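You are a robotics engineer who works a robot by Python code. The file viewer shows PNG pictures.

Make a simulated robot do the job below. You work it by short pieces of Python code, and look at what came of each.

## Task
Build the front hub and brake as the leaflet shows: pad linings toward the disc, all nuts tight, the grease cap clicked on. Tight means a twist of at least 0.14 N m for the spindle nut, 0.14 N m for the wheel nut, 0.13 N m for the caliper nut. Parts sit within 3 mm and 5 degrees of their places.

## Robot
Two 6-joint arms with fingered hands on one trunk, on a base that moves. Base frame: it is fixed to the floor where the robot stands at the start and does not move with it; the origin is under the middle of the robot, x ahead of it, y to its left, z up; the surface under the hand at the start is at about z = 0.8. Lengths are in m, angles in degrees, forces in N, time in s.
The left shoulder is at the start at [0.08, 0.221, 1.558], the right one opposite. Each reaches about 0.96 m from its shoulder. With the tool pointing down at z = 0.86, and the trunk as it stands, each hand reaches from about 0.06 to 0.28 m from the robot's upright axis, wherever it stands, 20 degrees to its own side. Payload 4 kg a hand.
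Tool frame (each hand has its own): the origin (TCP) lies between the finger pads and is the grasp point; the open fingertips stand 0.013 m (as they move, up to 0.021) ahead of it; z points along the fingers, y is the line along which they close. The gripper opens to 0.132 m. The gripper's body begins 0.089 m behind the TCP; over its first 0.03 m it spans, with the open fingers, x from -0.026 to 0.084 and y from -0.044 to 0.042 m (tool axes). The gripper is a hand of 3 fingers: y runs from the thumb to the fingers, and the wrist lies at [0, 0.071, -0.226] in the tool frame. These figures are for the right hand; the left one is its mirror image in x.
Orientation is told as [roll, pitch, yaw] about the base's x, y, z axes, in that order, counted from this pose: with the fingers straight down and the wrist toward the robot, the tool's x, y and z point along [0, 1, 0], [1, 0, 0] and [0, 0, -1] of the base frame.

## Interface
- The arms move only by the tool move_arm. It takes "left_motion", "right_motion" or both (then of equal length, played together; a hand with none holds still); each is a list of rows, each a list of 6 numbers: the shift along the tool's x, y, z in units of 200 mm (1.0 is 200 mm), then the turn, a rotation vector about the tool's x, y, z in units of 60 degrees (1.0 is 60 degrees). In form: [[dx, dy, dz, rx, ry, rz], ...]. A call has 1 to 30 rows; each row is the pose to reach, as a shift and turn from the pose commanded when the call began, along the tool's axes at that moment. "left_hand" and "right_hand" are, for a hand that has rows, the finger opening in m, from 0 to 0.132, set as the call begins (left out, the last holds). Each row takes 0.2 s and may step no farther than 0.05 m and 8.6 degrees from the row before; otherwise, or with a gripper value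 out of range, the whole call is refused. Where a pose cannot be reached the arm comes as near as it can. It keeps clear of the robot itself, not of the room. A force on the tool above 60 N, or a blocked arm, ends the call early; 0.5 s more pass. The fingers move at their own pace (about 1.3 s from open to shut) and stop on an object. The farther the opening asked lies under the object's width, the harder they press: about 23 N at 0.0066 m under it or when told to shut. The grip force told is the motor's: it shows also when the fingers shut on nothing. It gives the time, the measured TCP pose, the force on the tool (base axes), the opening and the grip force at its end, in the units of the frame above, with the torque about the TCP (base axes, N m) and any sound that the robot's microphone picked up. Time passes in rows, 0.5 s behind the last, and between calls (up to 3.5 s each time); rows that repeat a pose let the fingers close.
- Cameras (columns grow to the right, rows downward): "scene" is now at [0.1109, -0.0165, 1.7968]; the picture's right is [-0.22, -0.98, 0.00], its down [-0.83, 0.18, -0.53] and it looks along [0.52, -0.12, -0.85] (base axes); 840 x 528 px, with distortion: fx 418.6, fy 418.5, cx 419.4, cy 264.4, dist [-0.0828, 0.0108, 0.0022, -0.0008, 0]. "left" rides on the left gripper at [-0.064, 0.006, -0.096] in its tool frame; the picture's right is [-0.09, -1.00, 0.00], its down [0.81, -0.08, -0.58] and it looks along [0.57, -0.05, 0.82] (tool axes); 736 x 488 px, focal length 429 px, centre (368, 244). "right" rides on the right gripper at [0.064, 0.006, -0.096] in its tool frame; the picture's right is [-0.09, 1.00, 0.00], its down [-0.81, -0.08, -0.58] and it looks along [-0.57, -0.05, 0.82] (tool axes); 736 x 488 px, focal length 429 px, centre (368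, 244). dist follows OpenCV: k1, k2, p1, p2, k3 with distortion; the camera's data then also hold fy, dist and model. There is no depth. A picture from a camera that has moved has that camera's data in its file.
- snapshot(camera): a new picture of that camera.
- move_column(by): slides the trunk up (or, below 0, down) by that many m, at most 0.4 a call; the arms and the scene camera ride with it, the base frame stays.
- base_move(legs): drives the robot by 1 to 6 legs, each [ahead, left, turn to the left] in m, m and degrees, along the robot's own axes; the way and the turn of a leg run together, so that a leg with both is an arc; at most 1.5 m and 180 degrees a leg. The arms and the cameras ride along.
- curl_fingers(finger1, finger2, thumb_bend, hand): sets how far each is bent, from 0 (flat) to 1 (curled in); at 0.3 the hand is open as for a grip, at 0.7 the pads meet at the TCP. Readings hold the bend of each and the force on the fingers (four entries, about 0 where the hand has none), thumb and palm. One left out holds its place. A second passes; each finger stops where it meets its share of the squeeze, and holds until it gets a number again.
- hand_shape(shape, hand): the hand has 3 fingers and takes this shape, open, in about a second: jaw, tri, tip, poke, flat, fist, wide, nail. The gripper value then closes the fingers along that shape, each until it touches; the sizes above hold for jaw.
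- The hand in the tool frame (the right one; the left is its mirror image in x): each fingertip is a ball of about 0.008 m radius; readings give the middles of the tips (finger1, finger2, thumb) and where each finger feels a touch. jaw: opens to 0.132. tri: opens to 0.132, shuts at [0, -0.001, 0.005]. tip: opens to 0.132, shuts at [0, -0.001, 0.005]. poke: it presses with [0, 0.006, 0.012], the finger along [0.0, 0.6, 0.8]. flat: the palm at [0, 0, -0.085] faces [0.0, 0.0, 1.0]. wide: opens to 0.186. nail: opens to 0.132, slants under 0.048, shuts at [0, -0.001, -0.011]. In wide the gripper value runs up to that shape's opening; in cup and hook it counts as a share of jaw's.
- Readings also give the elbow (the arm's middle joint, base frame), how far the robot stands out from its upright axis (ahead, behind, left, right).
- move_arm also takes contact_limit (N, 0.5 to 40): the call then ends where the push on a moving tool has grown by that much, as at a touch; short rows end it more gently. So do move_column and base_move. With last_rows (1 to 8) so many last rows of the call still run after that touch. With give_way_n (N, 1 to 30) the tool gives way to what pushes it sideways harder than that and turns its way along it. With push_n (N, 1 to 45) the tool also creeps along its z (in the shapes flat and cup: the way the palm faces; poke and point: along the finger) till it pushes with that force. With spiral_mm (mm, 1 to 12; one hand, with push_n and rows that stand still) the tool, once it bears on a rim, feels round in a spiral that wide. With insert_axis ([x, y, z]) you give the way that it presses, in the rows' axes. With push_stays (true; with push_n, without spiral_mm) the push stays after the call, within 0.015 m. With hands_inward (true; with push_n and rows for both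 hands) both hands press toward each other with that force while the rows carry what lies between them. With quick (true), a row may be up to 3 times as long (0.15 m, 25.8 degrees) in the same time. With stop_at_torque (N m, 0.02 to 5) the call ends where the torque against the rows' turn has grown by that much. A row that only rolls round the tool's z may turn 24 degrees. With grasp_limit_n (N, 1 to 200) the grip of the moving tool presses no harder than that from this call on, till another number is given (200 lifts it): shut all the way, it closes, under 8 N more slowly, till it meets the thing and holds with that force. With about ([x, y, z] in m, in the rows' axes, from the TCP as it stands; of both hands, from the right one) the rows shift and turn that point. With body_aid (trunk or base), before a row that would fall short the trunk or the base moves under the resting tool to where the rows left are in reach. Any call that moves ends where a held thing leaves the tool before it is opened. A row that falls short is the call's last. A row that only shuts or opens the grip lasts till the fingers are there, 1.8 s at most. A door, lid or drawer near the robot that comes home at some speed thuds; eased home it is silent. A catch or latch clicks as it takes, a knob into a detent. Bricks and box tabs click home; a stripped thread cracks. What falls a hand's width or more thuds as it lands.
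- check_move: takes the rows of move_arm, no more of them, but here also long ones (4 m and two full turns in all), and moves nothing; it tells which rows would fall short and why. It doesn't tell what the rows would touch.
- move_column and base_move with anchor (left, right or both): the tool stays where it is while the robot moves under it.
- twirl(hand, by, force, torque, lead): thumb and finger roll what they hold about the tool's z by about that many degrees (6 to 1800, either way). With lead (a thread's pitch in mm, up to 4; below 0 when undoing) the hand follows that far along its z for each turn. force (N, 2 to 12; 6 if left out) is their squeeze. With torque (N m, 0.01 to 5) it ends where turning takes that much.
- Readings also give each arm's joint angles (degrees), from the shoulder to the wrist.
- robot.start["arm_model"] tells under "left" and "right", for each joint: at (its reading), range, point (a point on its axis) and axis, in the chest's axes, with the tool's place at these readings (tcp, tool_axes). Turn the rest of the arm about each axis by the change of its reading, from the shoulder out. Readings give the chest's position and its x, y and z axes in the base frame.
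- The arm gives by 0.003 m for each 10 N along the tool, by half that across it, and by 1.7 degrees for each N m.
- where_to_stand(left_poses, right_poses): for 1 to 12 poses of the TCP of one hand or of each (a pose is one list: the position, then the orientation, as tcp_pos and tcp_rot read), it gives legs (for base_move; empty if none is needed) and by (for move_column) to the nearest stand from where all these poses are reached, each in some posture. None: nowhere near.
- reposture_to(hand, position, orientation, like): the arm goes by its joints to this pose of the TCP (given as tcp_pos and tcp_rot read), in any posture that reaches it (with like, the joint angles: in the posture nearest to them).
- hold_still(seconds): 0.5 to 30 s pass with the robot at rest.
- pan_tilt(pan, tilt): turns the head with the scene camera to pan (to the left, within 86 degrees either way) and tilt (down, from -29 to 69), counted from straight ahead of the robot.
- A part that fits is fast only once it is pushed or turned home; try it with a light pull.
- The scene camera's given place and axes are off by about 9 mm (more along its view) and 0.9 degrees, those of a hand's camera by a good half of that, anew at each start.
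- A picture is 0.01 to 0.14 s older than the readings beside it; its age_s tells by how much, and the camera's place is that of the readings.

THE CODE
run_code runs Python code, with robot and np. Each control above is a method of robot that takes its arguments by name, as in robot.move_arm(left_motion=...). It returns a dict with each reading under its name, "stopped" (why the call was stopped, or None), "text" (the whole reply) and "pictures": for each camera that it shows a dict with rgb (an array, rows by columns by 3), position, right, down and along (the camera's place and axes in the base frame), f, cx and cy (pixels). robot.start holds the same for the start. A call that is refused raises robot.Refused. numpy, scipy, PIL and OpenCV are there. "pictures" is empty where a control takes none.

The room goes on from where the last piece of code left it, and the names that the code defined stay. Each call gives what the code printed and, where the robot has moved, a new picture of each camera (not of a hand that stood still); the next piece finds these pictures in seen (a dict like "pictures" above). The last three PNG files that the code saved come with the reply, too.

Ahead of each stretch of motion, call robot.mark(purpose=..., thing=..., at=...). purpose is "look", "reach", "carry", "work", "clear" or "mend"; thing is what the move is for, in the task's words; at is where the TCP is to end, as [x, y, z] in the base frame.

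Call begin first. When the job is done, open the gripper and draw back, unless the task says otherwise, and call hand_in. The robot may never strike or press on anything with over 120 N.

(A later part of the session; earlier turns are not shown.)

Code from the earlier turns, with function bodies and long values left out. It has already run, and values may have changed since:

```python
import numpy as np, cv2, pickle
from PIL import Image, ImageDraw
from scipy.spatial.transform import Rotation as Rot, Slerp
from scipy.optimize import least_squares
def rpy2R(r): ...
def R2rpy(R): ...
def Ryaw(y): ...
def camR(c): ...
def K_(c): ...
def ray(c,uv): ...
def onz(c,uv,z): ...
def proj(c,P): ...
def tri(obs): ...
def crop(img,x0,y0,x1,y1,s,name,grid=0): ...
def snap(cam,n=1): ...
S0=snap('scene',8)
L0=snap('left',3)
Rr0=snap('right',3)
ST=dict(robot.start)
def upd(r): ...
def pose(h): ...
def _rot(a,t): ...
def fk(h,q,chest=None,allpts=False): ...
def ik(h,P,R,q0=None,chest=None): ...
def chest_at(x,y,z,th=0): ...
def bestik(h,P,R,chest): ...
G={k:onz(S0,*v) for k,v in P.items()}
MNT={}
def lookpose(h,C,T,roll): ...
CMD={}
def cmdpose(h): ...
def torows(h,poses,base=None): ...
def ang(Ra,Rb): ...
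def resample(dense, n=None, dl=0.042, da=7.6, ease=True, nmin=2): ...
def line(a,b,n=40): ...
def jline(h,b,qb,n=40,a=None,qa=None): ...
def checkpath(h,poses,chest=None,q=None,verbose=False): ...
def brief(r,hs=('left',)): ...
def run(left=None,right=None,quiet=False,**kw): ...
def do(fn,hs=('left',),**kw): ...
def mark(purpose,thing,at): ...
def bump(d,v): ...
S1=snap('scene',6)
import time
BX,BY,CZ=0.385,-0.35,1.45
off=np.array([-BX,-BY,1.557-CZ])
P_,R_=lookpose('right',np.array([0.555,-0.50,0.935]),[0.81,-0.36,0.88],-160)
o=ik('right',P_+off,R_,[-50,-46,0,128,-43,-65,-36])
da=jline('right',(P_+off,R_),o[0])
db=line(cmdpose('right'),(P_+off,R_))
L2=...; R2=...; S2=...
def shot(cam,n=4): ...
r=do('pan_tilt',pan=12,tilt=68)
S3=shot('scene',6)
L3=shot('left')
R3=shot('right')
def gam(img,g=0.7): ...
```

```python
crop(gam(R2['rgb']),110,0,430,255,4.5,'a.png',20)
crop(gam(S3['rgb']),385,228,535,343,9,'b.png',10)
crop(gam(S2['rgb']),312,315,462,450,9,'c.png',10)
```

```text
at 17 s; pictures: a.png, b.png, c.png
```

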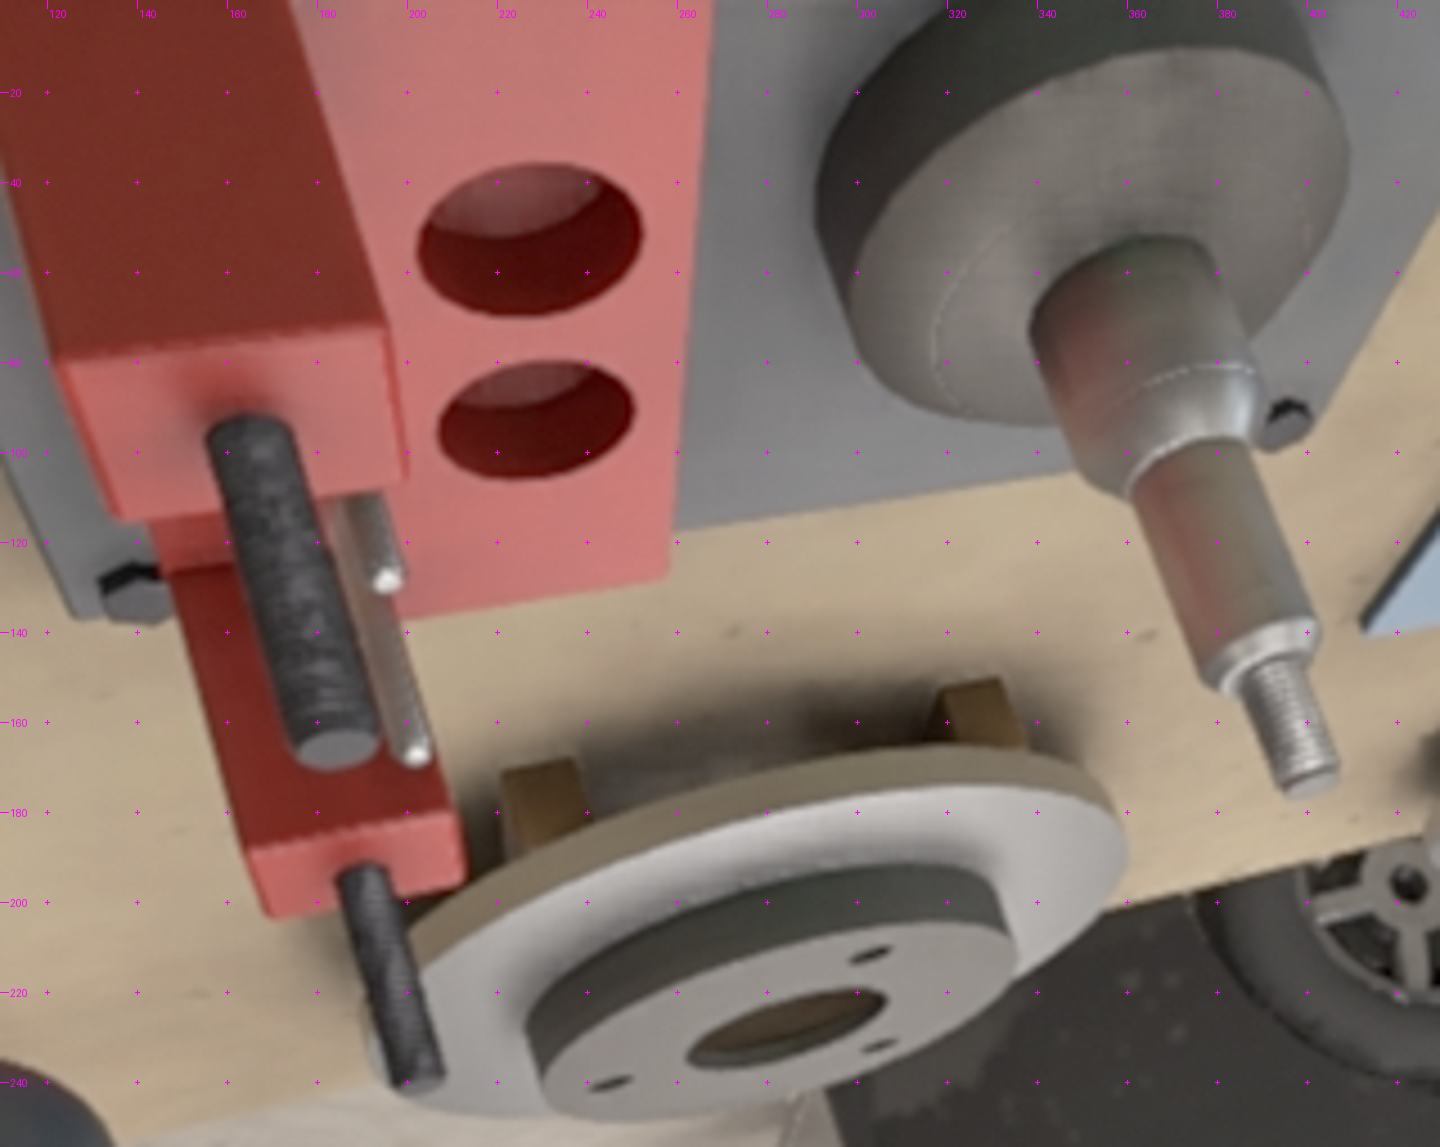

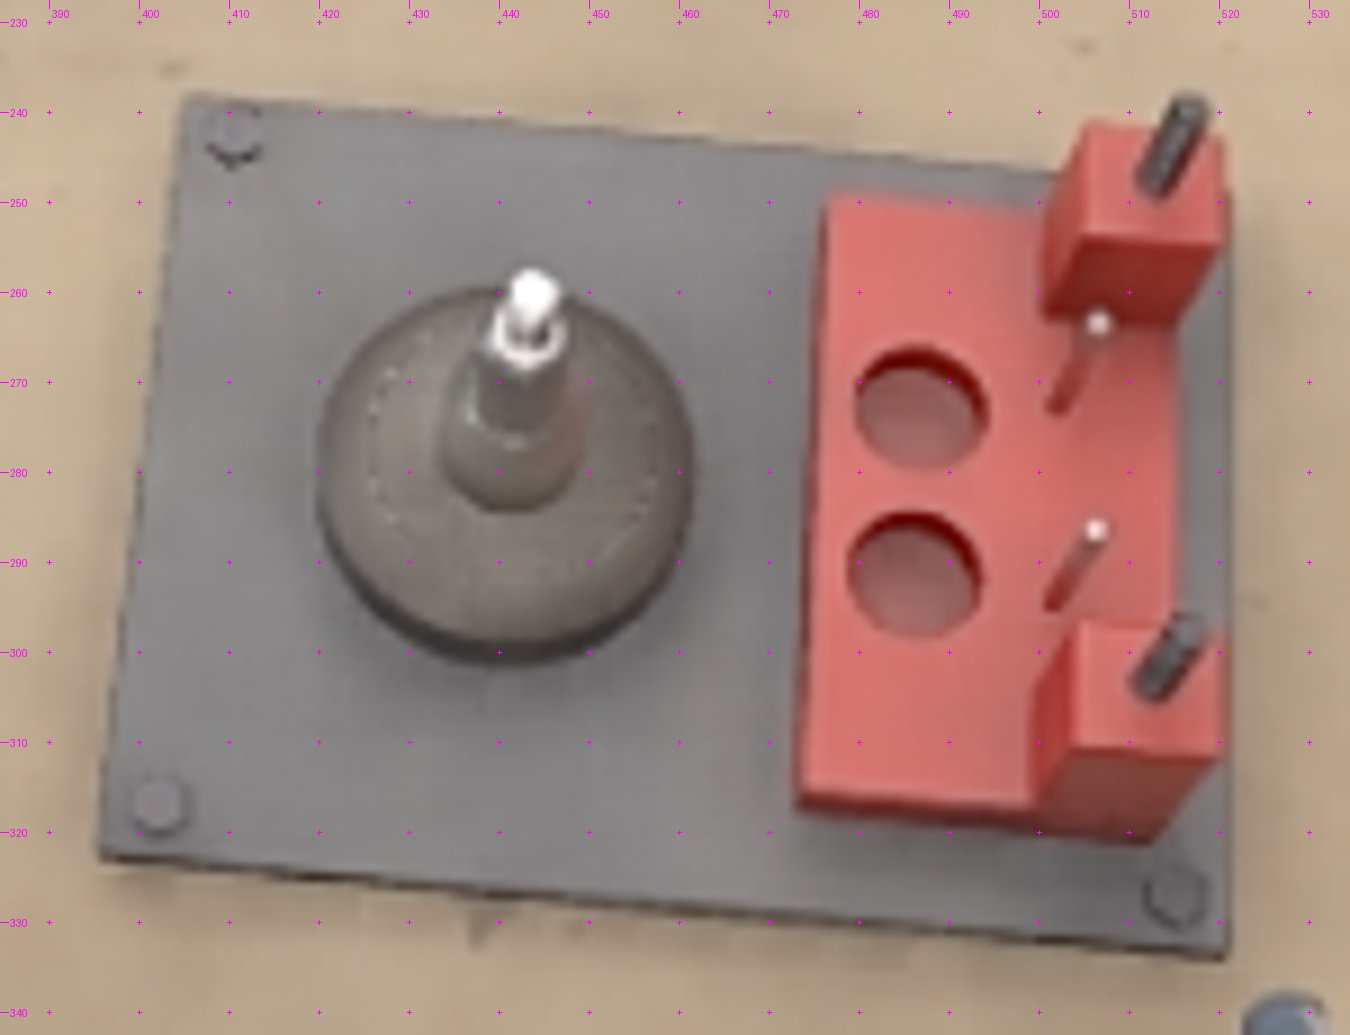

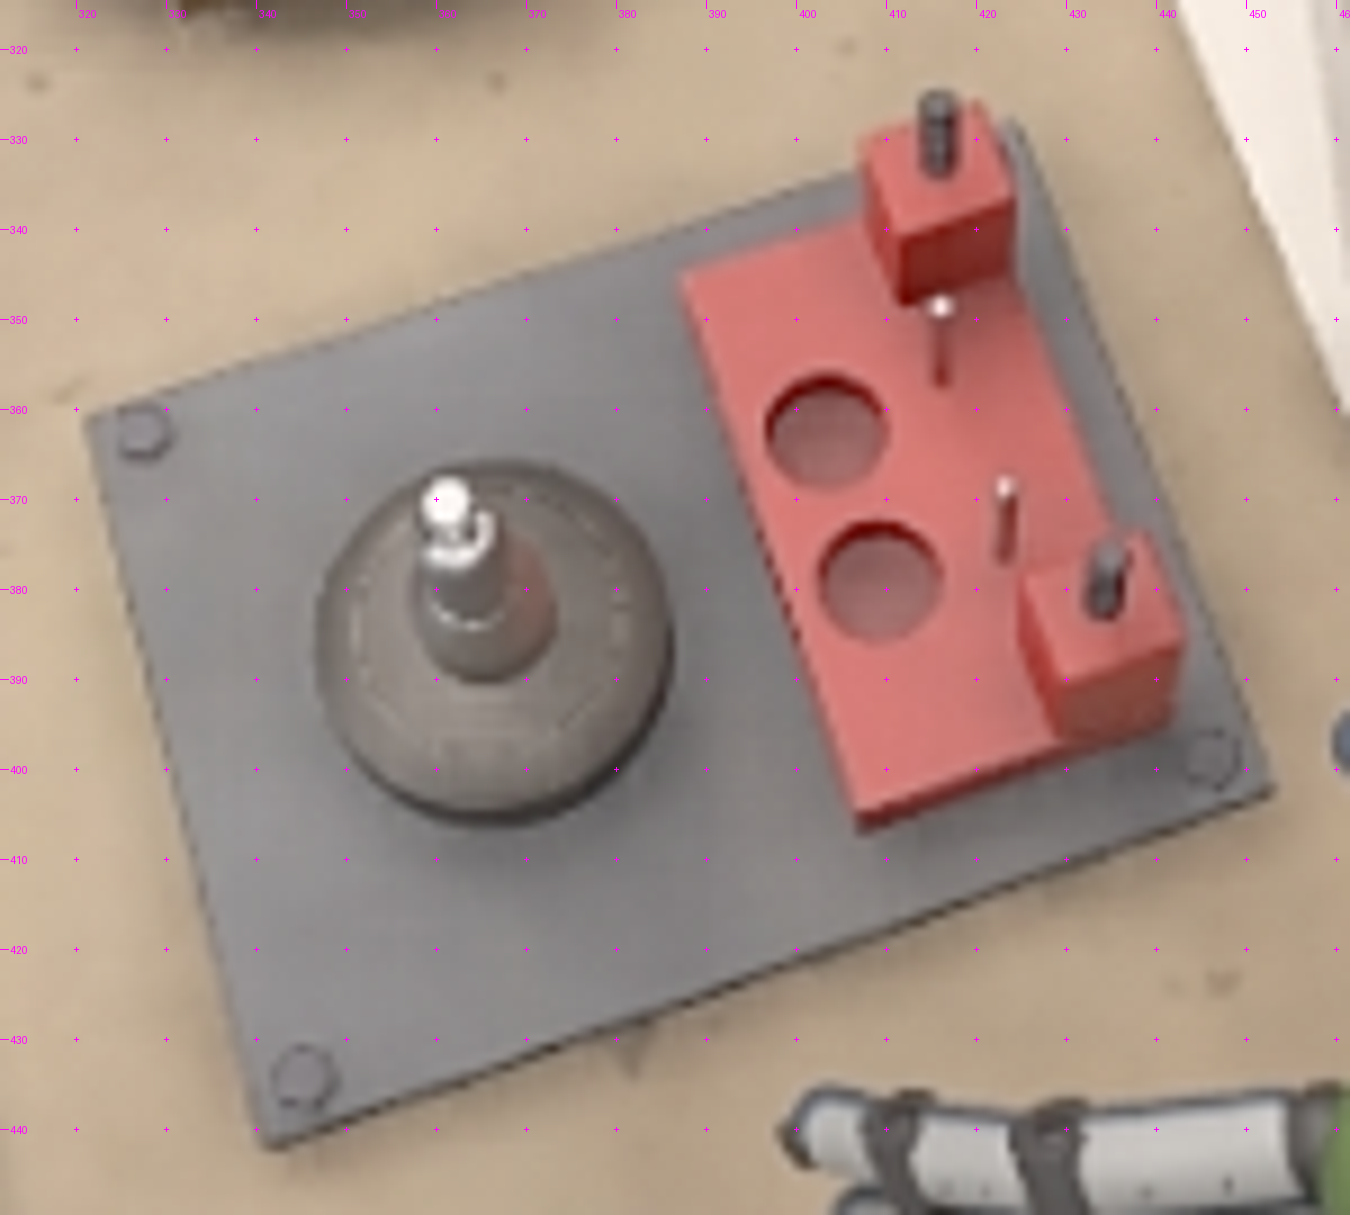

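```python
lib4=r'''
FP=dict(X=0.80,Y=-0.30,th=7.,pu=.1,pvl=.08,pvr=-.19,zp=.81,bu=.09,bvl=.07,bvr=-.18,zb=.815,ku=.075,kvl=-.07,kvr=-.17,zk=.83,ou=.021,ov=-.1,nu=.025,nv=-.135,zn=.88,su=.062,sv=-.15,zs=.92,tu=.047,tvl=-.135,zt=.89,zsp=.92)
def F2W(u,v,z,F=None):
    F=F or FP; t=np.radians(F['th']); return np.array([F['X']+u*np.cos(t)-v*np.sin(t),F['Y']+u*np.sin(t)+v*np.cos(t),z])
def W2F(P,F=None):
    F=F or FP; t=np.radians(F['th']); d=np.array(P)[:2]-[F['X'],F['Y']]; return np.array([d[0]*np.cos(t)+d[1]*np.sin(t),-d[0]*np.sin(t)+d[1]*np.cos(t),P[2]])
def fixpts(F=None):
    F=F or FP; o={}
    for s,sg in(('F',1),('N',-1)):
        o['p'+s+'L']=(sg*F['pu'],F['pvl'],F['zp']); o['p'+s+'R']=(sg*F['pu'],F['pvr'],F['zp'])
        o['b'+s+'L']=(sg*F['bu'],F['bvl'],F['zb']); o['b'+s+'R']=(sg*F['bu'],F['bvr'],F['zb'])
        o['k'+s+'L']=(sg*F['ku'],F['kvl'],F['zk']); o['kb'+s+'L']=(sg*F['ku'],F['kvl'],F['zp']); o['kb'+s+'R']=(sg*F['ku'],F['kvr'],F['zp'])
        o['pock'+s]=(sg*F['ou'],F['ov'],F['zk']); o['pin'+s]=(sg*F['nu'],F['nv'],F['zn']); o['stud'+s]=(sg*F['su'],F['sv'],F['zs'])
        o['t'+s+'oL']=(sg*F['ku'],F['tvl'],F['zt']); o['t'+s+'oR']=(sg*F['ku'],F['kvr'],F['zt']); o['t'+s+'iL']=(sg*F['tu'],F['tvl'],F['zt']); o['t'+s+'iR']=(sg*F['tu'],F['kvr'],F['zt'])
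    o['sp']=(0,0,F['zsp'])
    return {k:F2W(*v,F) for k,v in o.items()}
CAL={k:np.zeros(6) for k in('left','right','scene')}   # camera-frame shift (m), rotvec (rad)
def corr(c,d):
    R=camR(c); o=dict(c); R2=R@Rot.from_rotvec(d[3:]).as_matrix()
    o['position']=np.array(c['position'])+R@d[:3]; o['right'],o['down'],o['along']=R2.T; return o
MN={'left':(np.array([-.064,.006,-.096]),MNT['left'][1]),'right':(np.array([.064,.006,-.096]),MNT['right'][1])}
def rawc(c):
    # mean of the camera's own data and the TCP reading
    if 'tcp' not in c: return c
    p,R=c['tcp']; m=MN[c['cam']]; o=dict(c)
    o['position']=(np.array(c['position'])+p+R@m[0])/2
    Rm=Rot.from_matrix([camR(c),R@m[1]]).mean().as_matrix(); o['right'],o['down'],o['along']=Rm.T; return o
def cc(c): return corr(rawc(c),CAL[c['cam']])
def px(x0,y0,s,d): return {k:(x0+v[0]/s-.5,y0+v[1]/s-.5) for k,v in d.items()}
VIEWS={}; FREE={}; EXTRA=[]
def ba(verbose=True):
    fk_=list(FP); cams=list(CAL); vs=list(VIEWS); fr=list(FREE)
    raw={v:rawc(VIEWS[v][0]) for v in vs}
    x0=np.r_[[FP[k] for k in fk_],np.concatenate([CAL[c] for c in cams]),np.zeros(6*len(vs)),np.ravel([FREE[k] for k in fr])]
    def unpack(x):
        F=dict(zip(fk_,x)); i=len(fk_); C={c:x[i+6*j:i+6*j+6] for j,c in enumerate(cams)}; i+=18
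        V={v:x[i+6*j:i+6*j+6] for j,v in enumerate(vs)}; i+=6*len(vs)
        return F,C,V,{k:x[i+3*j:i+3*j+3] for j,k in enumerate(fr)}
    def f(x,rep=False):
        F,C,V,Q=unpack(x); P=fixpts(F); P.update(Q); r=[]
        for v in vs:
            c,obs=VIEWS[v]; cam=c['cam']; c2=corr(raw[v],C[cam]+V[v]); ks=list(obs)
            e=proj(c2,np.array([P[k] for k in ks]))-np.array([obs[k] for k in ks])
            r.append(e.ravel()/(0.35 if cam=='scene' else 0.6))
            r.append(V[v]/np.r_[[.0005]*3,[np.radians(.1)]*3])
            if rep: print(v,'rms %.2f'%np.sqrt((e**2).mean()),'view mm/deg',np.round(V[v][:3]*1000,1),np.round(np.degrees(V[v][3:]),2),{k:tuple(np.round(x_,1).tolist()) for k,x_ in zip(ks,e) if np.abs(x_).max()>1.3})
        for c in cams: r.append(C[c]/(np.r_[[.006]*3,[np.radians(.6)]*3] if c=='scene' else np.r_[[.003]*3,[np.radians(.35)]*3]))
        for g in EXTRA: r.append(np.atleast_1d(g(F,C,Q)))
        return np.concatenate(r)
    s=least_squares(f,x0,loss='soft_l1',f_scale=2.5,x_scale='jac',max_nfev=30)
    F,C,V,Q=unpack(s.x); FP.update({k:float(v) for k,v in F.items()}); CAL.update({k:v.copy() for k,v in C.items()}); FREE.update({k:v.copy() for k,v in Q.items()})
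    sd=np.sqrt(np.diag(np.linalg.pinv(s.jac.T@s.jac))); sF,sC,_,sQ=unpack(sd)
    if verbose:
        f(s.x,True); print({k:round(v,4) for k,v in FP.items()}); print('sd',{k:round(sF[k],4) for k in('X','Y','zp','zsp','th')})
        for c in cams: print(c,np.round(C[c][:3]*1000,1),np.round(np.degrees(C[c][3:]),2),'sd',np.round(sC[c][:3]*1000,1),np.round(np.degrees(sC[c][3:]),2))
        for k in fr: print(k,Q[k],np.round(sQ[k]*1000,1))
    global VC
    VC={v:corr(raw[v],C[VIEWS[v][0]['cam']]+V[v]) for v in vs}
'''
open('lib4.py','w').write(lib4); exec(lib4)
for c in (S0,S1,S2): c['cam']='scene'
Rr0['cam']='right'; L0['cam']='left'
VIEWS['L2']=(L2,px(245,30,4,dict(pFL=(50,64),pFR=(1326,242),pNL=(61,857),bFL=(116,136),bFR=(1257,294),bNL=(113,843),kFL=(836,323),kNL=(691,908),kbFL=(820,290),pockF=(880,576),pockN=(834,736),pinF=(1096,699),pinN=(1017,899),studF=(1304,641),studN=(1068,1155),sp=(419,869),tFoL=(1170,457),tFoR=(1338,482),tFiL=(1115,598),tNiL=(974,972),tNiR=(1112,989),tNoL=(934,1068))))
VIEWS['L3']=(L3,px(210,60,3.4,dict(pFL=(52,62),pFR=(1455,248),pNL=(96,850),bFL=(126,142),bFR=(1378,305),bNL=(148,840),kFL=(922,347),kNL=(749,915),kbFL=(900,300),pockF=(961,601),pockN=(905,755),pinF=(1214,773),pinN=(1114,963),studN=(1177,1257),sp=(460,1011),tNiL=(1058,1031),tNiR=(1211,1045),tNoL=(1015,1118))))
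VIEWS['R3']=(R3,px(50,15,3,dict(pNR=(33,240),pNL=(1565,68),pFR=(312,692),bNR=(180,312),bNL=(1489,134),kNL=(826,371),kFL=(727,652),kbNL=(781,255),kbNR=(247,329),pockN=(665,528),pockF=(652,603),tNoL=(610,740),tNoR=(372,806),tNiR=(396,843),sp=(1205,864))))
VIEWS['R2']=(R2,px(110,0,4.5,dict(pFR=(76,620),bFL=(1281,433),kFL=(668,577),pockN=(530,240),pockF=(535,420),pinN=(387,582),pinF=(416,758),studN=(337,750),sp=(1309,784),tNoL=(385,324),tNoR=(63,362),tNiL=(408,480),tNiR=(117,523),tFiL=(455,812),tFiR=(248,851),tFoR=(272,920),tFoL=(468,880),dH1=(870,956),dH2=(879,1047),dH3=(609,1084),dC=(786,1029))))
VIEWS['S3']=(S3,px(385,228,9,dict(pFL=(184,94),pNL=(98,849),pNR=(1230,950),bNL=(158,804),bNR=(1177,890),kFL=(828,188),kNL=(800,793),pockF=(922,408),pockN=(916,574),pinF=(1099,323),pinN=(1096,530),sp=(534,291),studF=(1190,108),tFoL=(1088,118),tNoL=(1073,746),tNoR=(1222,754),tFiL=(1083,235))))
VIEWS['S2']=(S2,px(312,315,9,dict(pFL=(82,418),pNL=(263,1143),pNR=(1278,786),bFL=(143,433),bNL=(302,1077),bNR=(1212,757),kFL=(678,274),kNL=(856,814),pockF=(826,431),pockN=(880,582),pinF=(941,306),pinN=(1005,487),sp=(446,500),studF=(938,106),tNoL=(1063,680),tNoR=(1186,638),tFiL=(898,236))))
VIEWS['S1']=(S1,px(390,120,7,dict(pFL=(237,703),pNL=(408,1068),pNR=(1007,879),bFL=(277,697),bNL=(432,1022),bNR=(970,862),kFL=(613,602),kNL=(762,876),pockF=(717,679),pockN=(761,753),pinN=(861,661),studF=(809,437),studN=(950,657),dH1=(332,306),dH2=(225,180),dH3=(433,184),dC=(330,223))))
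VIEWS['Rr0']=(Rr0,dict(bNL=(578.5,132),pNL=(549.5,105)))
for k in('dH1','dH2','dH3','dC'): FREE[k]=np.array([1.09,-0.29,0.86])
t0=time.time(); ba(); print(time.time()-t0)
```

```text
L2 rms 0.38 view mm/deg [ 0.1 -0.1 -0.1] [0.02 0.03 0.04] {}
L3 rms 0.35 view mm/deg [-0.   0.1 -0. ] [-0.05 -0.02 -0.02] {}
R3 rms 0.77 view mm/deg [-0.1  0.6  0.4] [-0.02 -0.   -0.01] {'pNR': (0.0, 1.5), 'kbNL': (0.1, -2.4), 'kbNR': (-0.4, -2.0)}
R2 rms 0.47 view mm/deg [ 0.2 -0.6 -0.4] [0.04 0.   0.04] {'studN': (0.6, -1.4), 'tNoR': (-1.6, 0.1)}
S3 rms 0.29 view mm/deg [-0.  -0.   0.1] [-0.03 -0.02 -0.04] {}
S2 rms 0.18 view mm/deg [ 0. -0.  0.] [0.03 0.   0.  ] {}
S1 rms 0.31 view mm/deg [ 0.  -0.  -0.1] [0.   0.02 0.02] {}
Rr0 rms 1.24 view mm/deg [-0.1 -0.1  0.1] [ 0.01 -0.02 -0.01] {'bNL': (-1.6, -0.8), 'pNL': (1.5, 0.7)}
{'X': 0.8035, 'Y': -0.3072, 'th': 7.9376, 'pu': 0.0993, 'pvl': 0.0896, 'pvr': -0.1795, 'zp': 0.8109, 'bu': 0.0881, 'bvl': 0.0752, 'bvr': -0.1663, 'zb': 0.8164, 'ku': 0.0755, 'kvl': -0.0742, 'kvr': -0.1595, 'zk': 0.8352, 'ou': 0.0212, 'ov': -0.0983, 'nu': 0.0251, 'nv': -0.131, 'zn': 0.8884, 'su': 0.0609, 'sv': -0.1431, 'zs': 0.9287, 'tu': 0.0467, 'tvl': -0.1269, 'zt': 0.8885, 'zsp': 0.9351}
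sd {'X': np.float64(0.0007), 'Y': np.float64(0.0012), 'zp': np.float64(0.0023), 'zsp': np.float64(0.0022), 'th': np.float64(0.1872)}
left [ 1.8  1.7 -8.7] [-0.33  0.09  0.27] sd [1.5 1.8 1.7] [0.13 0.16 0.17]
right [ 0.1 -3.4  5.3] [ 0.41 -0.3   0.22] sd [1.2 2.1 1.3] [0.12 0.19 0.1 ]
scene [ 2.9 -8.8  5.8] [ 0.16  0.02 -0.92] sd [2.8 2.5 3.2] [0.15 0.16 0.18]
dH1 [ 1.0624 -0.2853  0.859 ] [2.3 1.7 2.6]
dH2 [ 1.1541 -0.2555  0.8592] [2.7 1.9 2.6]
dH3 [ 1.1337 -0.351   0.8584] [2.7 1.9 2.6]
dC [ 1.1173 -0.2974  0.858 ] [2.5 1.8 2.6]
7.847083806991577
at 17 s; pictures: none, as the robot has not moved
```

```python
lib5=r'''
def circ(C,r,n=72,R=None):
    t=np.linspace(0,2*np.pi,n); P=np.c_[r*np.cos(t),r*np.sin(t),0*t]
    return np.array(C)+(P if R is None else P@R.T)
def ball(c,C,r):
    d=np.array(C)-c['position']; d/=np.linalg.norm(d); a=np.cross(d,[0.3,0.2,1]); a/=np.linalg.norm(a)
    return circ(C,r,R=np.c_[a,np.cross(d,a),d])
def show(c,box,s,name,curves=(),pts=(),g=0.7,grid=20):
    im=crop(gam(c['rgb'],g),*box,s,None,grid); d=ImageDraw.Draw(im)
    cols=[(0,255,0),(255,255,0),(0,255,255),(255,80,0),(80,120,255),(255,255,255)]
    T=lambda uv:(np.array(uv)+.5-box[:2])*s
    for i,P in enumerate(curves):
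        uv=T(proj(c,P))
        if len(P)>=30:
            for x,y in uv: d.ellipse([x-1,y-1,x+1,y+1],fill=cols[i%6])
        else: d.line([tuple(x) for x in uv],fill=cols[i%6],width=1)
    for i,P in enumerate(pts):
        x,y=T(proj(c,P)); d.line([(x-6,y),(x+6,y)],fill=cols[i%6]); d.line([(x,y-6),(x,y+6)],fill=cols[i%6])
    if name: im.save(name)
    return im
def around(c,P,w,h=None):
    u,v=proj(c,P); h=h or w; return (int(u-w),int(v-h),int(u+w),int(v+h))
def tips(h):
    p,R=pose(h); return [p+R@np.array(t) for t in ST[h+'_fingertips']]
'''
open('lib5.py','w').write(lib5); exec(lib5)
c=cc(L3); c0=rawc(L3)
cv=[ball(c,t,.008) for t in tips('left')]
show(c,(0,100,736,400),2.2,'a.png',cv)
show(c0,(0,100,736,400),2.2,'b.png',cv)
c=cc(R3)
show(c,(0,100,736,488),2.2,'c.png',[ball(c,t,.008) for t in tips('left')+tips('right')])
```

```text
at 17 s; pictures: a.png, b.png, c.png
```

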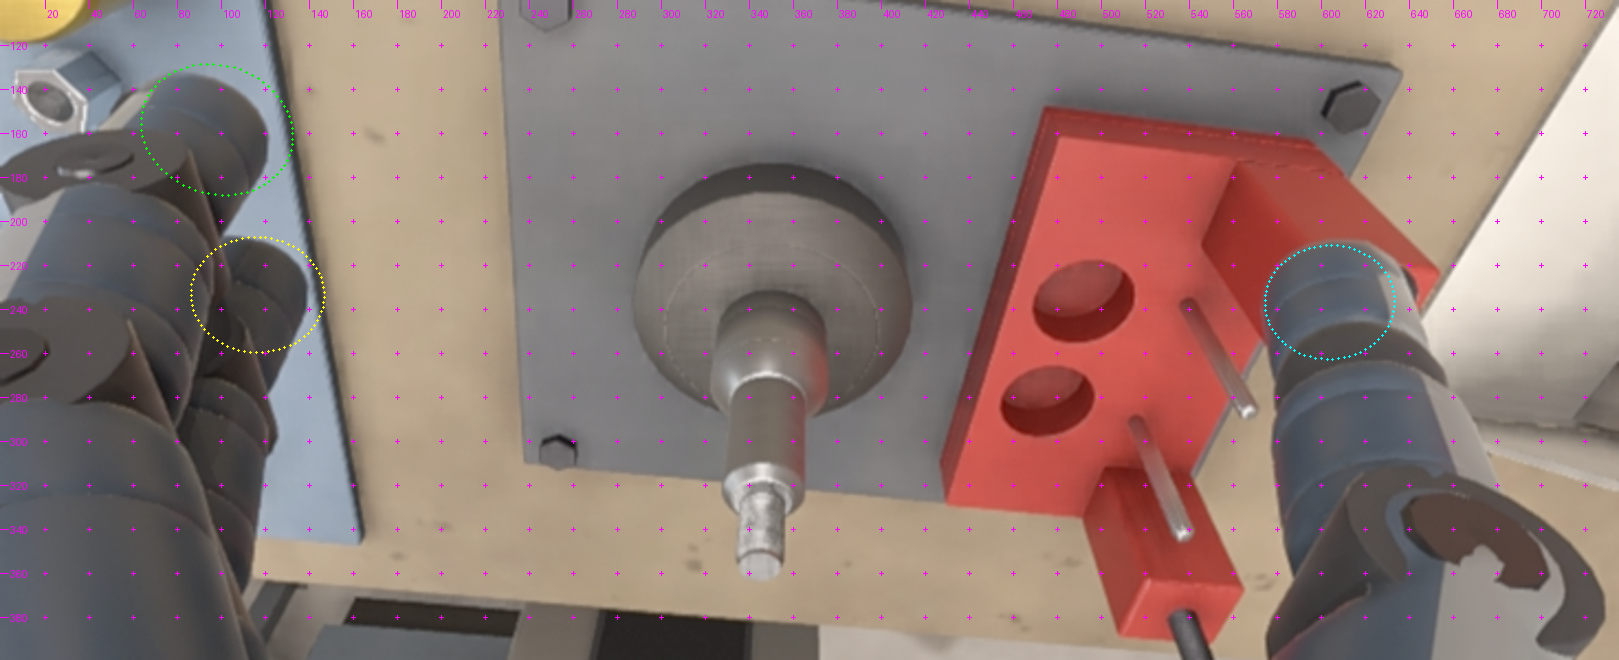

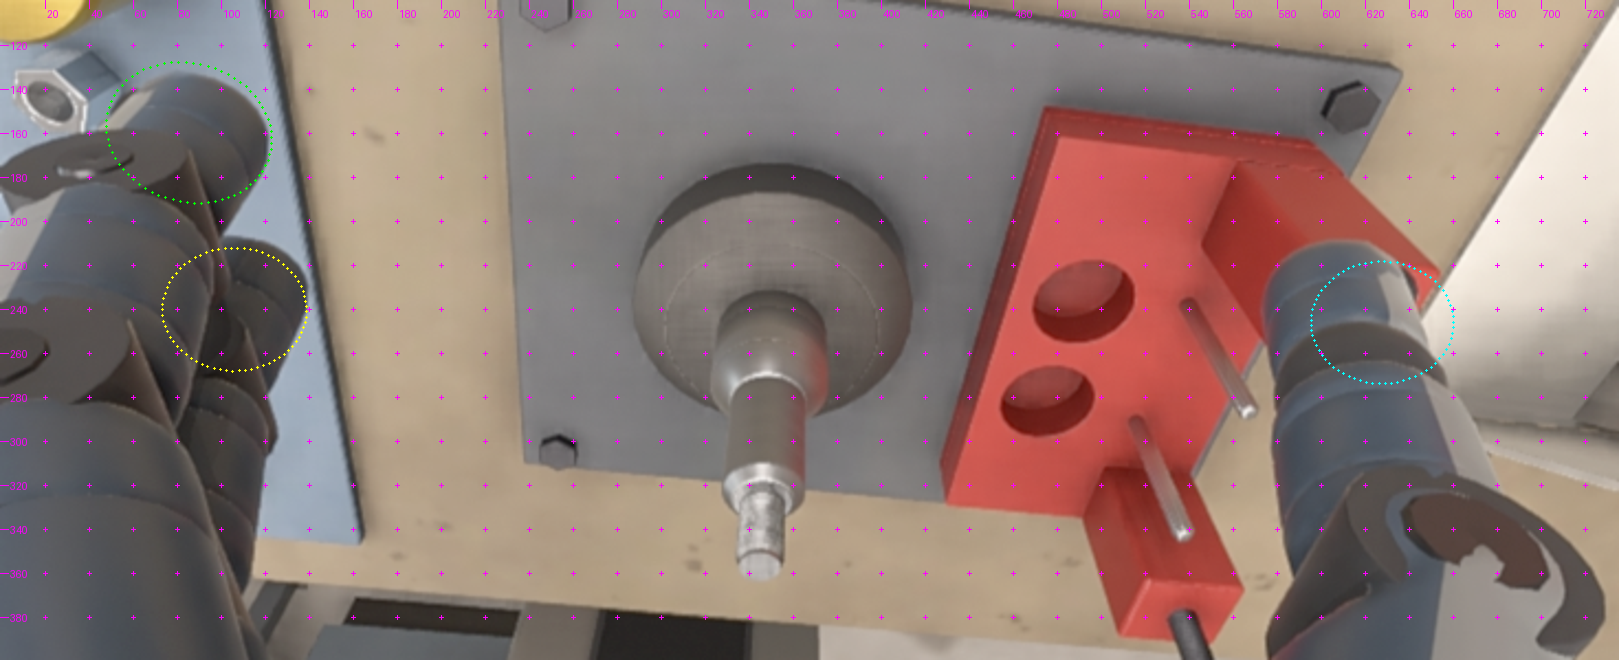

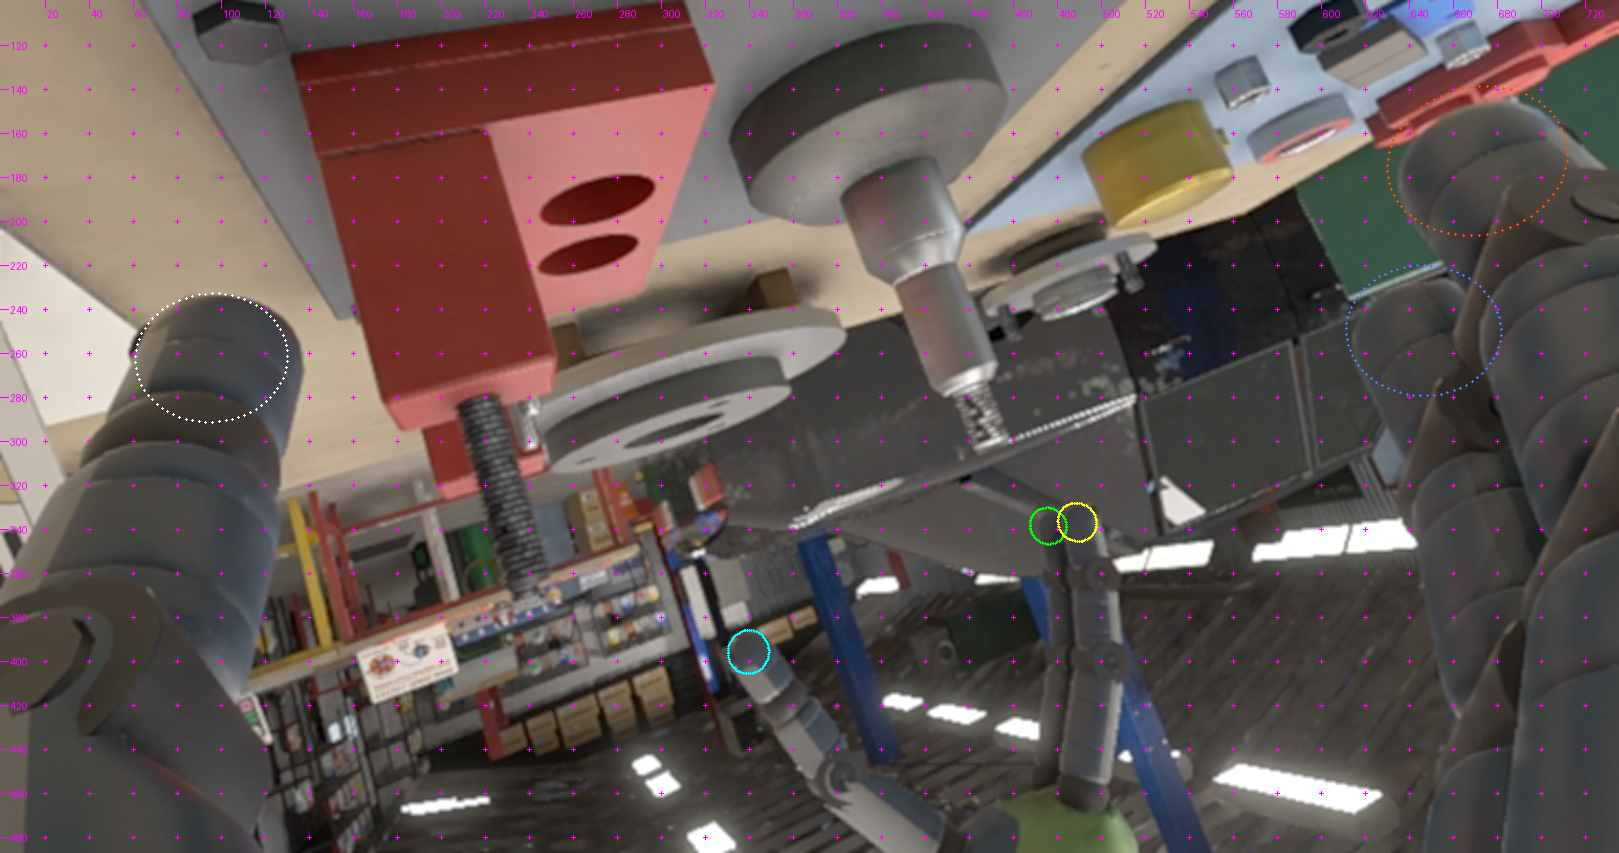

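```python
def tipcon(h,uv,sig):
    m=MN[h]; c0=dict(position=m[0],right=m[1][:,0],down=m[1][:,1],along=m[1][:,2],f=428.8,cx=368.,cy=244.)
    sg=-1 if h=='left' else 1
    T=np.array([[sg*.012,.074,.005],[-sg*.012,.074,.005],[0,-.075,.004]])
    return lambda F,C,Q:((proj(corr(c0,C[h]),T)-np.array(uv))/sig).ravel()
EXTRA[:]=[tipcon('left',[(89,161),(110,233),(608,238)],2.5),tipcon('right',[(673,178),(646,254),(98,265)],2.5)]
_t=np.array(tips('left')); _r=rawc(R3)
EXTRA.append(lambda F,C,Q:((proj(corr(_r,C['right']),_t)-np.array([(478,341),(492,339),(341,397)]))/2.).ravel())
ba()
crop(gam(S3['rgb']),170,105,390,335,6,'a.png',10)
crop(gam(S0['rgb']),262,150,437,345,7,'b.png',10)
```

```text
L2 rms 0.38 view mm/deg [ 0.  -0.  -0.2] [0.03 0.02 0.04] {}
L3 rms 0.35 view mm/deg [-0.1  0.1 -0.2] [-0.05 -0.03 -0.01] {}
R3 rms 0.77 view mm/deg [-0.1  0.3  0.4] [-0.01  0.01 -0.03] {'pNR': (-0.0, 1.4), 'kbNL': (0.0, -2.5), 'kbNR': (-0.3, -2.0)}
R2 rms 0.48 view mm/deg [ 0.2 -0.8 -0.4] [0.04 0.02 0.03] {'studN': (0.6, -1.6), 'tNoR': (-1.6, 0.1)}
S3 rms 0.29 view mm/deg [-0.  -0.   0.1] [-0.02 -0.02 -0.04] {}
S2 rms 0.18 view mm/deg [0. 0. 0.] [0.01 0.   0.  ] {}
S1 rms 0.31 view mm/deg [ 0.  -0.1 -0.1] [0.02 0.02 0.01] {}
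Rr0 rms 1.28 view mm/deg [0.1 0.1 0.2] [-0.03 -0.01  0.02] {'bNL': (-1.5, -0.7), 'pNL': (1.7, 0.9)}
{'X': 0.8033, 'Y': -0.3075, 'th': 7.8755, 'pu': 0.0991, 'pvl': 0.0896, 'pvr': -0.1793, 'zp': 0.8098, 'bu': 0.088, 'bvl': 0.0751, 'bvr': -0.166, 'zb': 0.8153, 'ku': 0.0753, 'kvl': -0.0741, 'kvr': -0.1592, 'zk': 0.8341, 'ou': 0.0212, 'ov': -0.0981, 'nu': 0.0251, 'nv': -0.1308, 'zn': 0.8873, 'su': 0.0608, 'sv': -0.1428, 'zs': 0.9275, 'tu': 0.0466, 'tvl': -0.1266, 'zt': 0.8874, 'zsp': 0.9339}
sd {'X': np.float64(0.0004), 'Y': np.float64(0.0004), 'zp': np.float64(0.0007), 'zsp': np.float64(0.0006), 'th': np.float64(0.1171)}
left [ 2.3  1.4 -6.9] [-0.31  0.06  0.31] sd [0.6 0.5 0.6] [0.12 0.13 0.12]
right [ 0.  -4.1  5.6] [ 0.44 -0.4   0.26] sd [0.6 0.4 0.5] [0.1  0.13 0.09]
scene [ 2.9 -8.3  8.1] [ 0.14  0.04 -0.87] sd [2.6 2.5 1.8] [0.15 0.16 0.13]
dH1 [ 1.0622 -0.2859  0.8575] [2.  1.1 1.4]
dH2 [ 1.1539 -0.2562  0.8576] [2.4 1.2 1.5]
dH3 [ 1.1335 -0.3516  0.8569] [2.4 1.1 1.5]
dC [ 1.1171 -0.2981  0.8564] [2.3 1.1 1.4]
at 17 s; pictures: a.png, b.png
```

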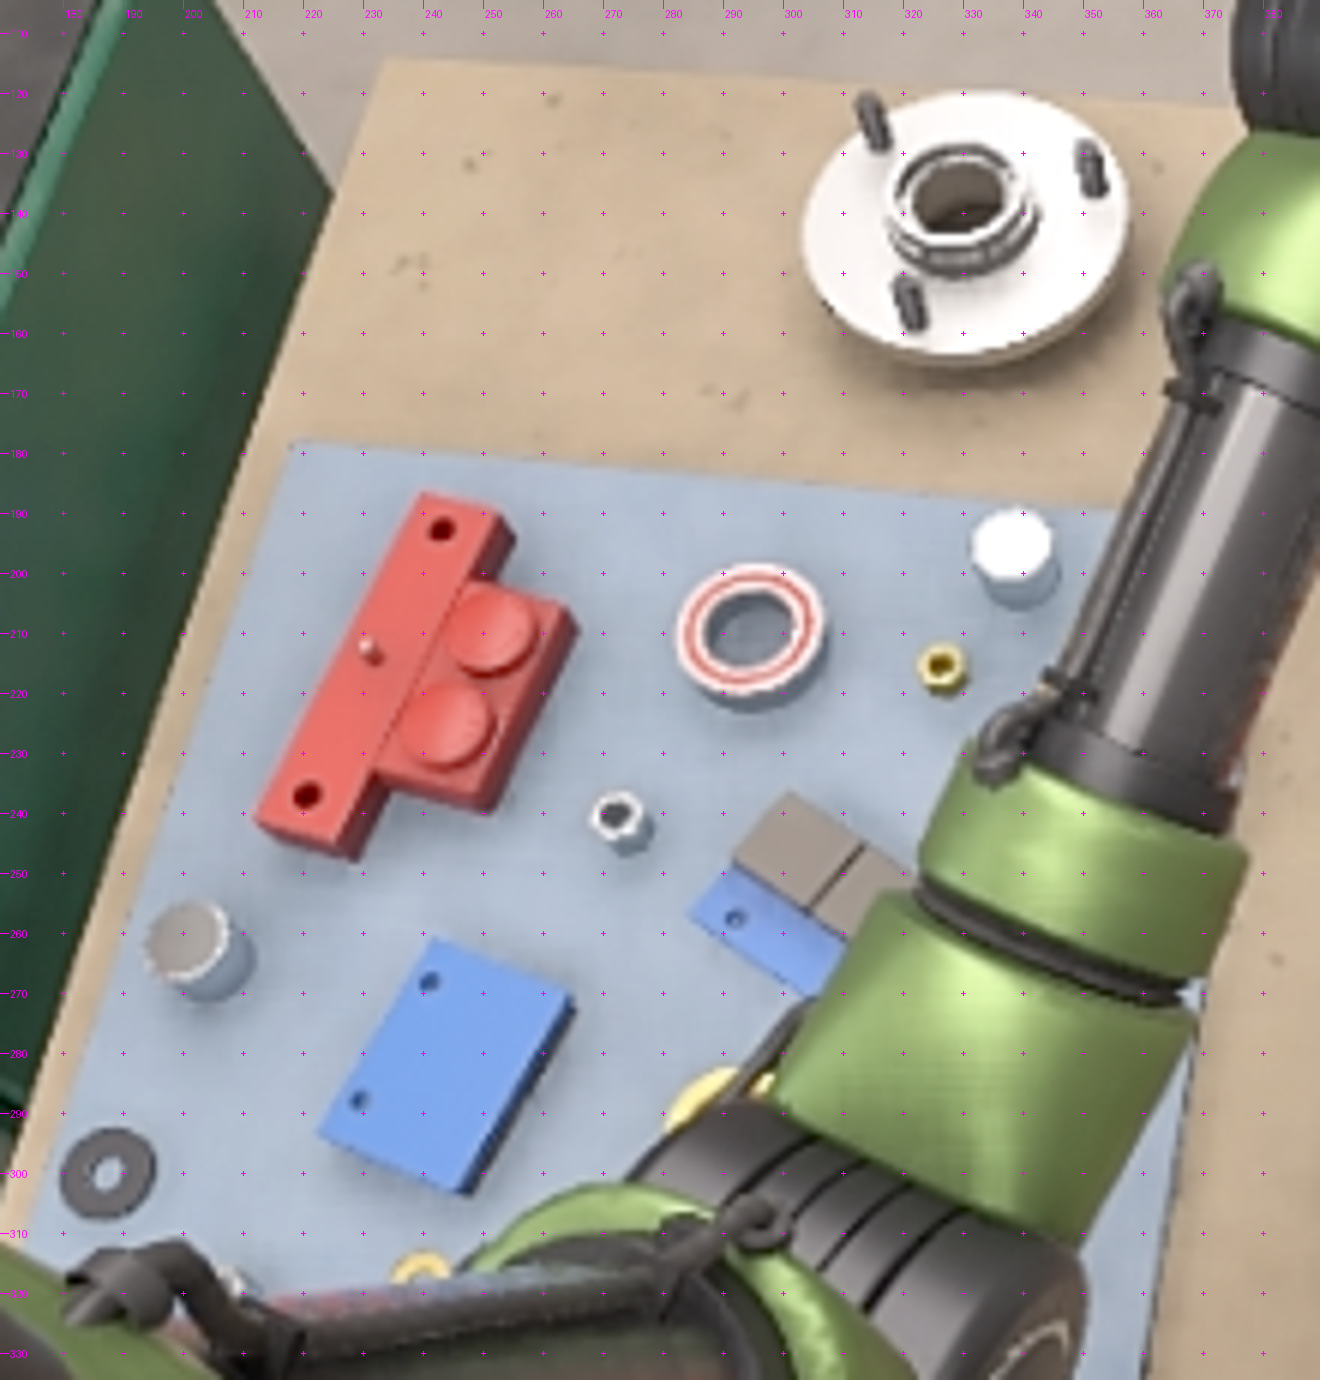

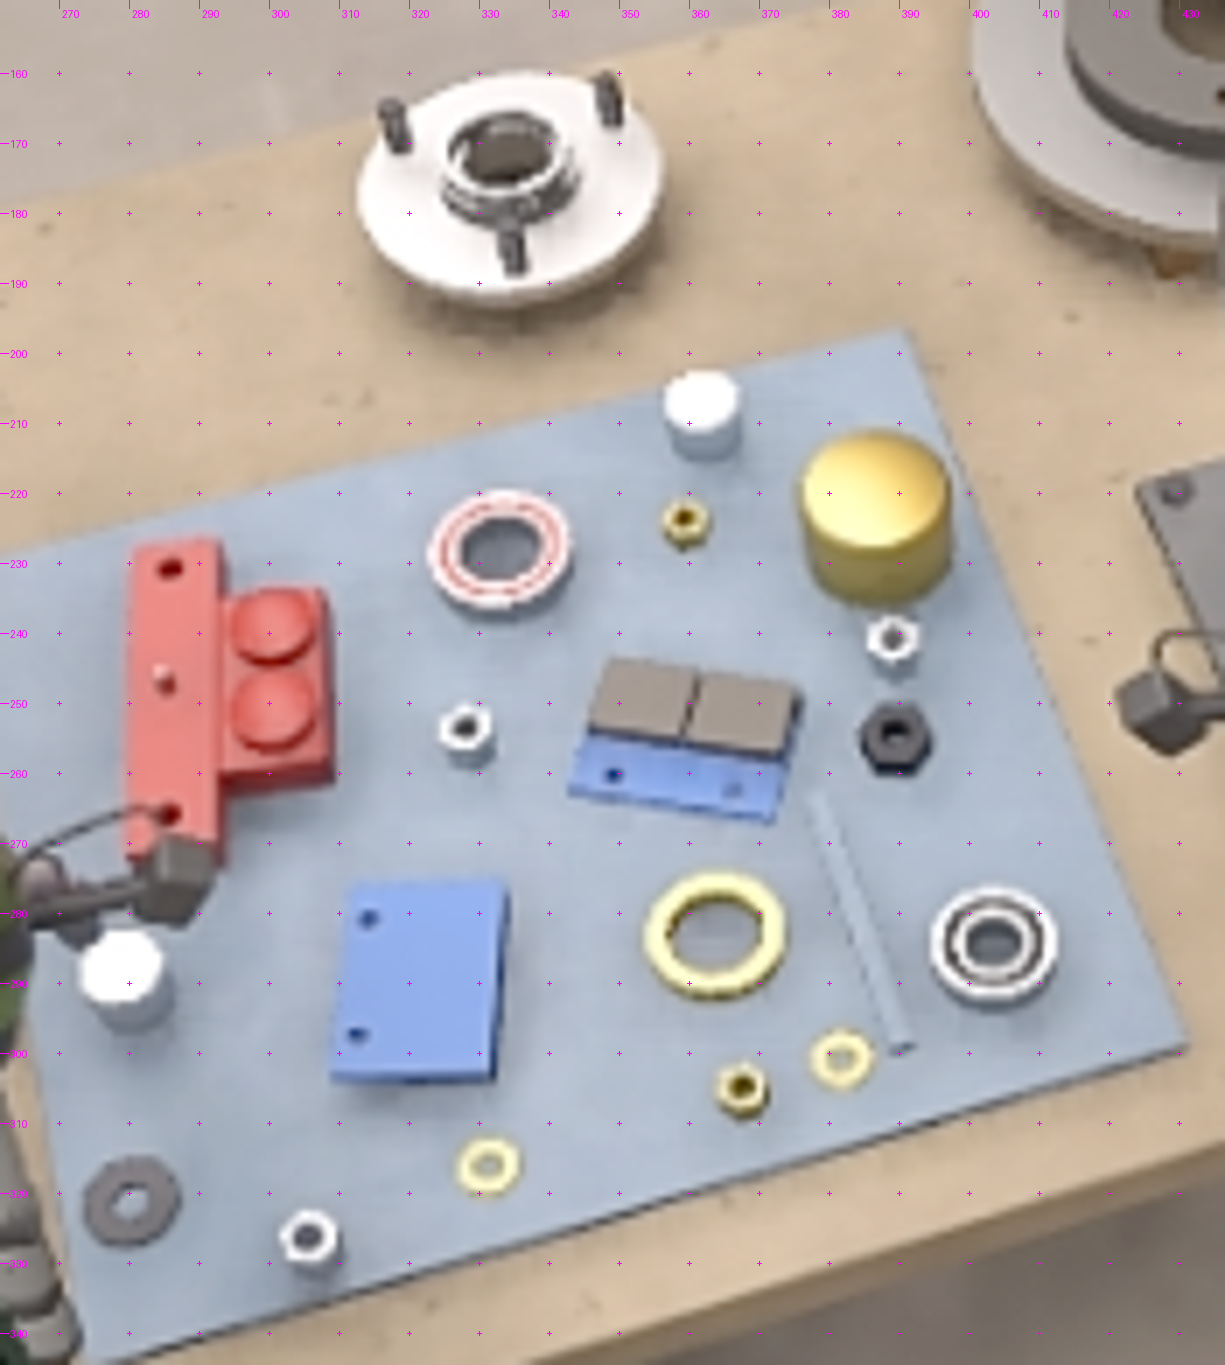

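```python
A=px(170,105,6,dict(hubS1=(868,103),hubS2=(1088,152),hubS3=(907,289),hubC=(960,193),hubF=(966,223),pistB=(1013,545),brgR=(750,628),b1=(941,664),calH1=(442,530),calH2=(307,795),n2=(615,815),pistA=(188,941),washer=(108,1174),poH1=(429,981),poH2=(359,1100),piH1=(736,918),w1=(421,1276),matFL=(291,440)))
B=px(262,150,7,dict(hubS1=(391,109),hubS2=(606,82),hubS3=(511,231),hubC=(503,151),hubF=(511,182),pistB=(702,400),brgR=(499,548),b1=(685,518),calH1=(169,568),calH2=(168,814),n2=(465,727),pistA=(121,966),washer=(131,1201),poH1=(368,918),poH2=(357,1034),piH1=(613,774),w1=(489,1165),piH2=(733,790),seal=(715,932),brgK=(994,941),b2=(742,1086),w2=(841,1059),n1=(308,1237),n3=(892,639),nutK=(896,733),cap=(875,487)))
c0=cc(S0); c3=VC['S3']
for k in A:
    if k in B:
        G[k],e=tri([(c3,A[k]),(c0,B[k])]); print(k,G[k],e)
for k,z in dict(piH2=.807,seal=.811,brgK=.816,b2=.813,w2=.805,n1=.818,n3=.818,nutK=.814,cap=.843).items():
    G[k]=onz(c0,B[k],z); print(k,G[k])
print(tri([(VC['L2'],(101,98)),(VC['L3'],(21,145)),(c0,B['n3'])]))
def diam(c,a,b,z): return np.linalg.norm(onz(c,a,z)-onz(c,b,z))
for k,(a,b,z) in dict(pist=((665,400),(739,400),.827),brgR=((429,548),(570,548),.817),brgRi=((460,548),(539,548),.817),seal=((644,932),(787,932),.81),seali=((668,932),(763,932),.81),brgK=((930,941),(1058,941),.816),cap=((801,495),(951,495),.84),hub=((358,200),(664,165),.84),hubC=((446,155),(562,147),.86)).items():
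    d=px(262,150,7,dict(a=a,b=b)); print(k,round(diam(c0,d['a'],d['b'],z),4))
d=px(390,120,7,dict(a=(168,226),b=(493,226),c=(71,264),d=(581,264),e=(259,223),f=(400,223)))
print('hat',diam(c0,d['a'],d['b'],.856),'disc',diam(c0,d['c'],d['d'],.835),'bore',diam(c0,d['e'],d['f'],.856))
d=px(245,30,4,dict(a=(808,582),b=(952,570)));print('pocket',diam(VC['L2'],d['a'],d['b'],FP['zk']))
prof=[(.043,.81),(.043,.828),(.031,.834),(.0145,.834),(.0145,.86),(.010,.868),(.010,.908),(.006,.913),(.005,.913),(.005,.934)]
show(VC['R3'],(310,90,490,320),6,'a.png',[circ(F2W(0,0,z),r) for r,z in prof])
```

```text
hubS1 [1.1286 0.0865 0.8591] [array([0. , 0.1]), array([-0. , -0.1])]
hubS2 [ 1.1243 -0.0107  0.8595] [array([-0.1, -0.2]), array([0.1, 0.1])]
hubS3 [1.0422 0.0401 0.8586] [array([-0.1, -0.1]), array([0.1, 0.1])]
hubC [1.101  0.0394 0.8486] [array([-0.2, -0.4]), array([0.2, 0.3])]
hubF [1.0982 0.0389 0.8322] [array([-0.1, -0.2]), array([0.1, 0.2])]
pistB [ 0.9508 -0.0293  0.8342] [array([-0.1, -0.2]), array([0.1, 0.1])]
brgR [0.8972 0.0641 0.8237] [array([-0.1, -0.2]), array([0.1, 0.1])]
b1 [ 0.8998 -0.0138  0.821 ] [array([-0., -0.]), array([0., 0.])]
calH1 [0.9094 0.1988 0.8301] [array([-0.1, -0.3]), array([0.2, 0.2])]
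calH2 [0.7867 0.2029 0.8319] [array([-0.1, -0.1]), array([0.1, 0.1])]
n2 [0.8075 0.0854 0.8271] [array([-0.1, -0.2]), array([0.1, 0.1])]
pistA [0.72   0.2222 0.8337] [array([-0.2, -0.3]), array([0.2, 0.2])]
washer [0.6326 0.2272 0.8117] [array([-0.1, -0.3]), array([0.2, 0.2])]
poH1 [0.7281 0.1302 0.8252] [array([-0.1, -0.1]), array([0.1, 0.1])]
poH2 [0.6785 0.138  0.825 ] [array([-0.1, -0.1]), array([0.1, 0.1])]
piH1 [0.7821 0.0308 0.8144] [array([-0.1, -0.1]), array([0.1, 0.1])]
w1 [0.6239 0.0972 0.8089] [array([0.2, 0.3]), array([-0.2, -0.2])]
piH2 [ 0.7702 -0.0148  0.807 ]
seal [0.7041 0.001  0.811 ]
brgK [ 0.6759 -0.1036  0.816 ]
b2 [0.635 0.    0.813]
w2 [ 0.643  -0.0382  0.805 ]
n1 [0.6028 0.163  0.818 ]
n3 [ 0.823  -0.0888  0.818 ]
nutK [ 0.7796 -0.083   0.814 ]
cap [ 0.8828 -0.093   0.843 ]
(array([ 0.818 , -0.0884,  0.825 ]), [array([-0.8, -0.2]), array([1.1, 0.2]), array([ 0., -0.])])
pist 0.0319
brgR 0.0594
brgRi 0.0333
seal 0.0554
seali 0.0368
brgK 0.0492
cap 0.0621
hub 0.1373
hubC 0.0514
hat 0.15047215385281884 disc 0.23890954285025687 bore 0.06531939159352908
pocket 0.0319765556316036
at 17 s; pictures: a.png
```

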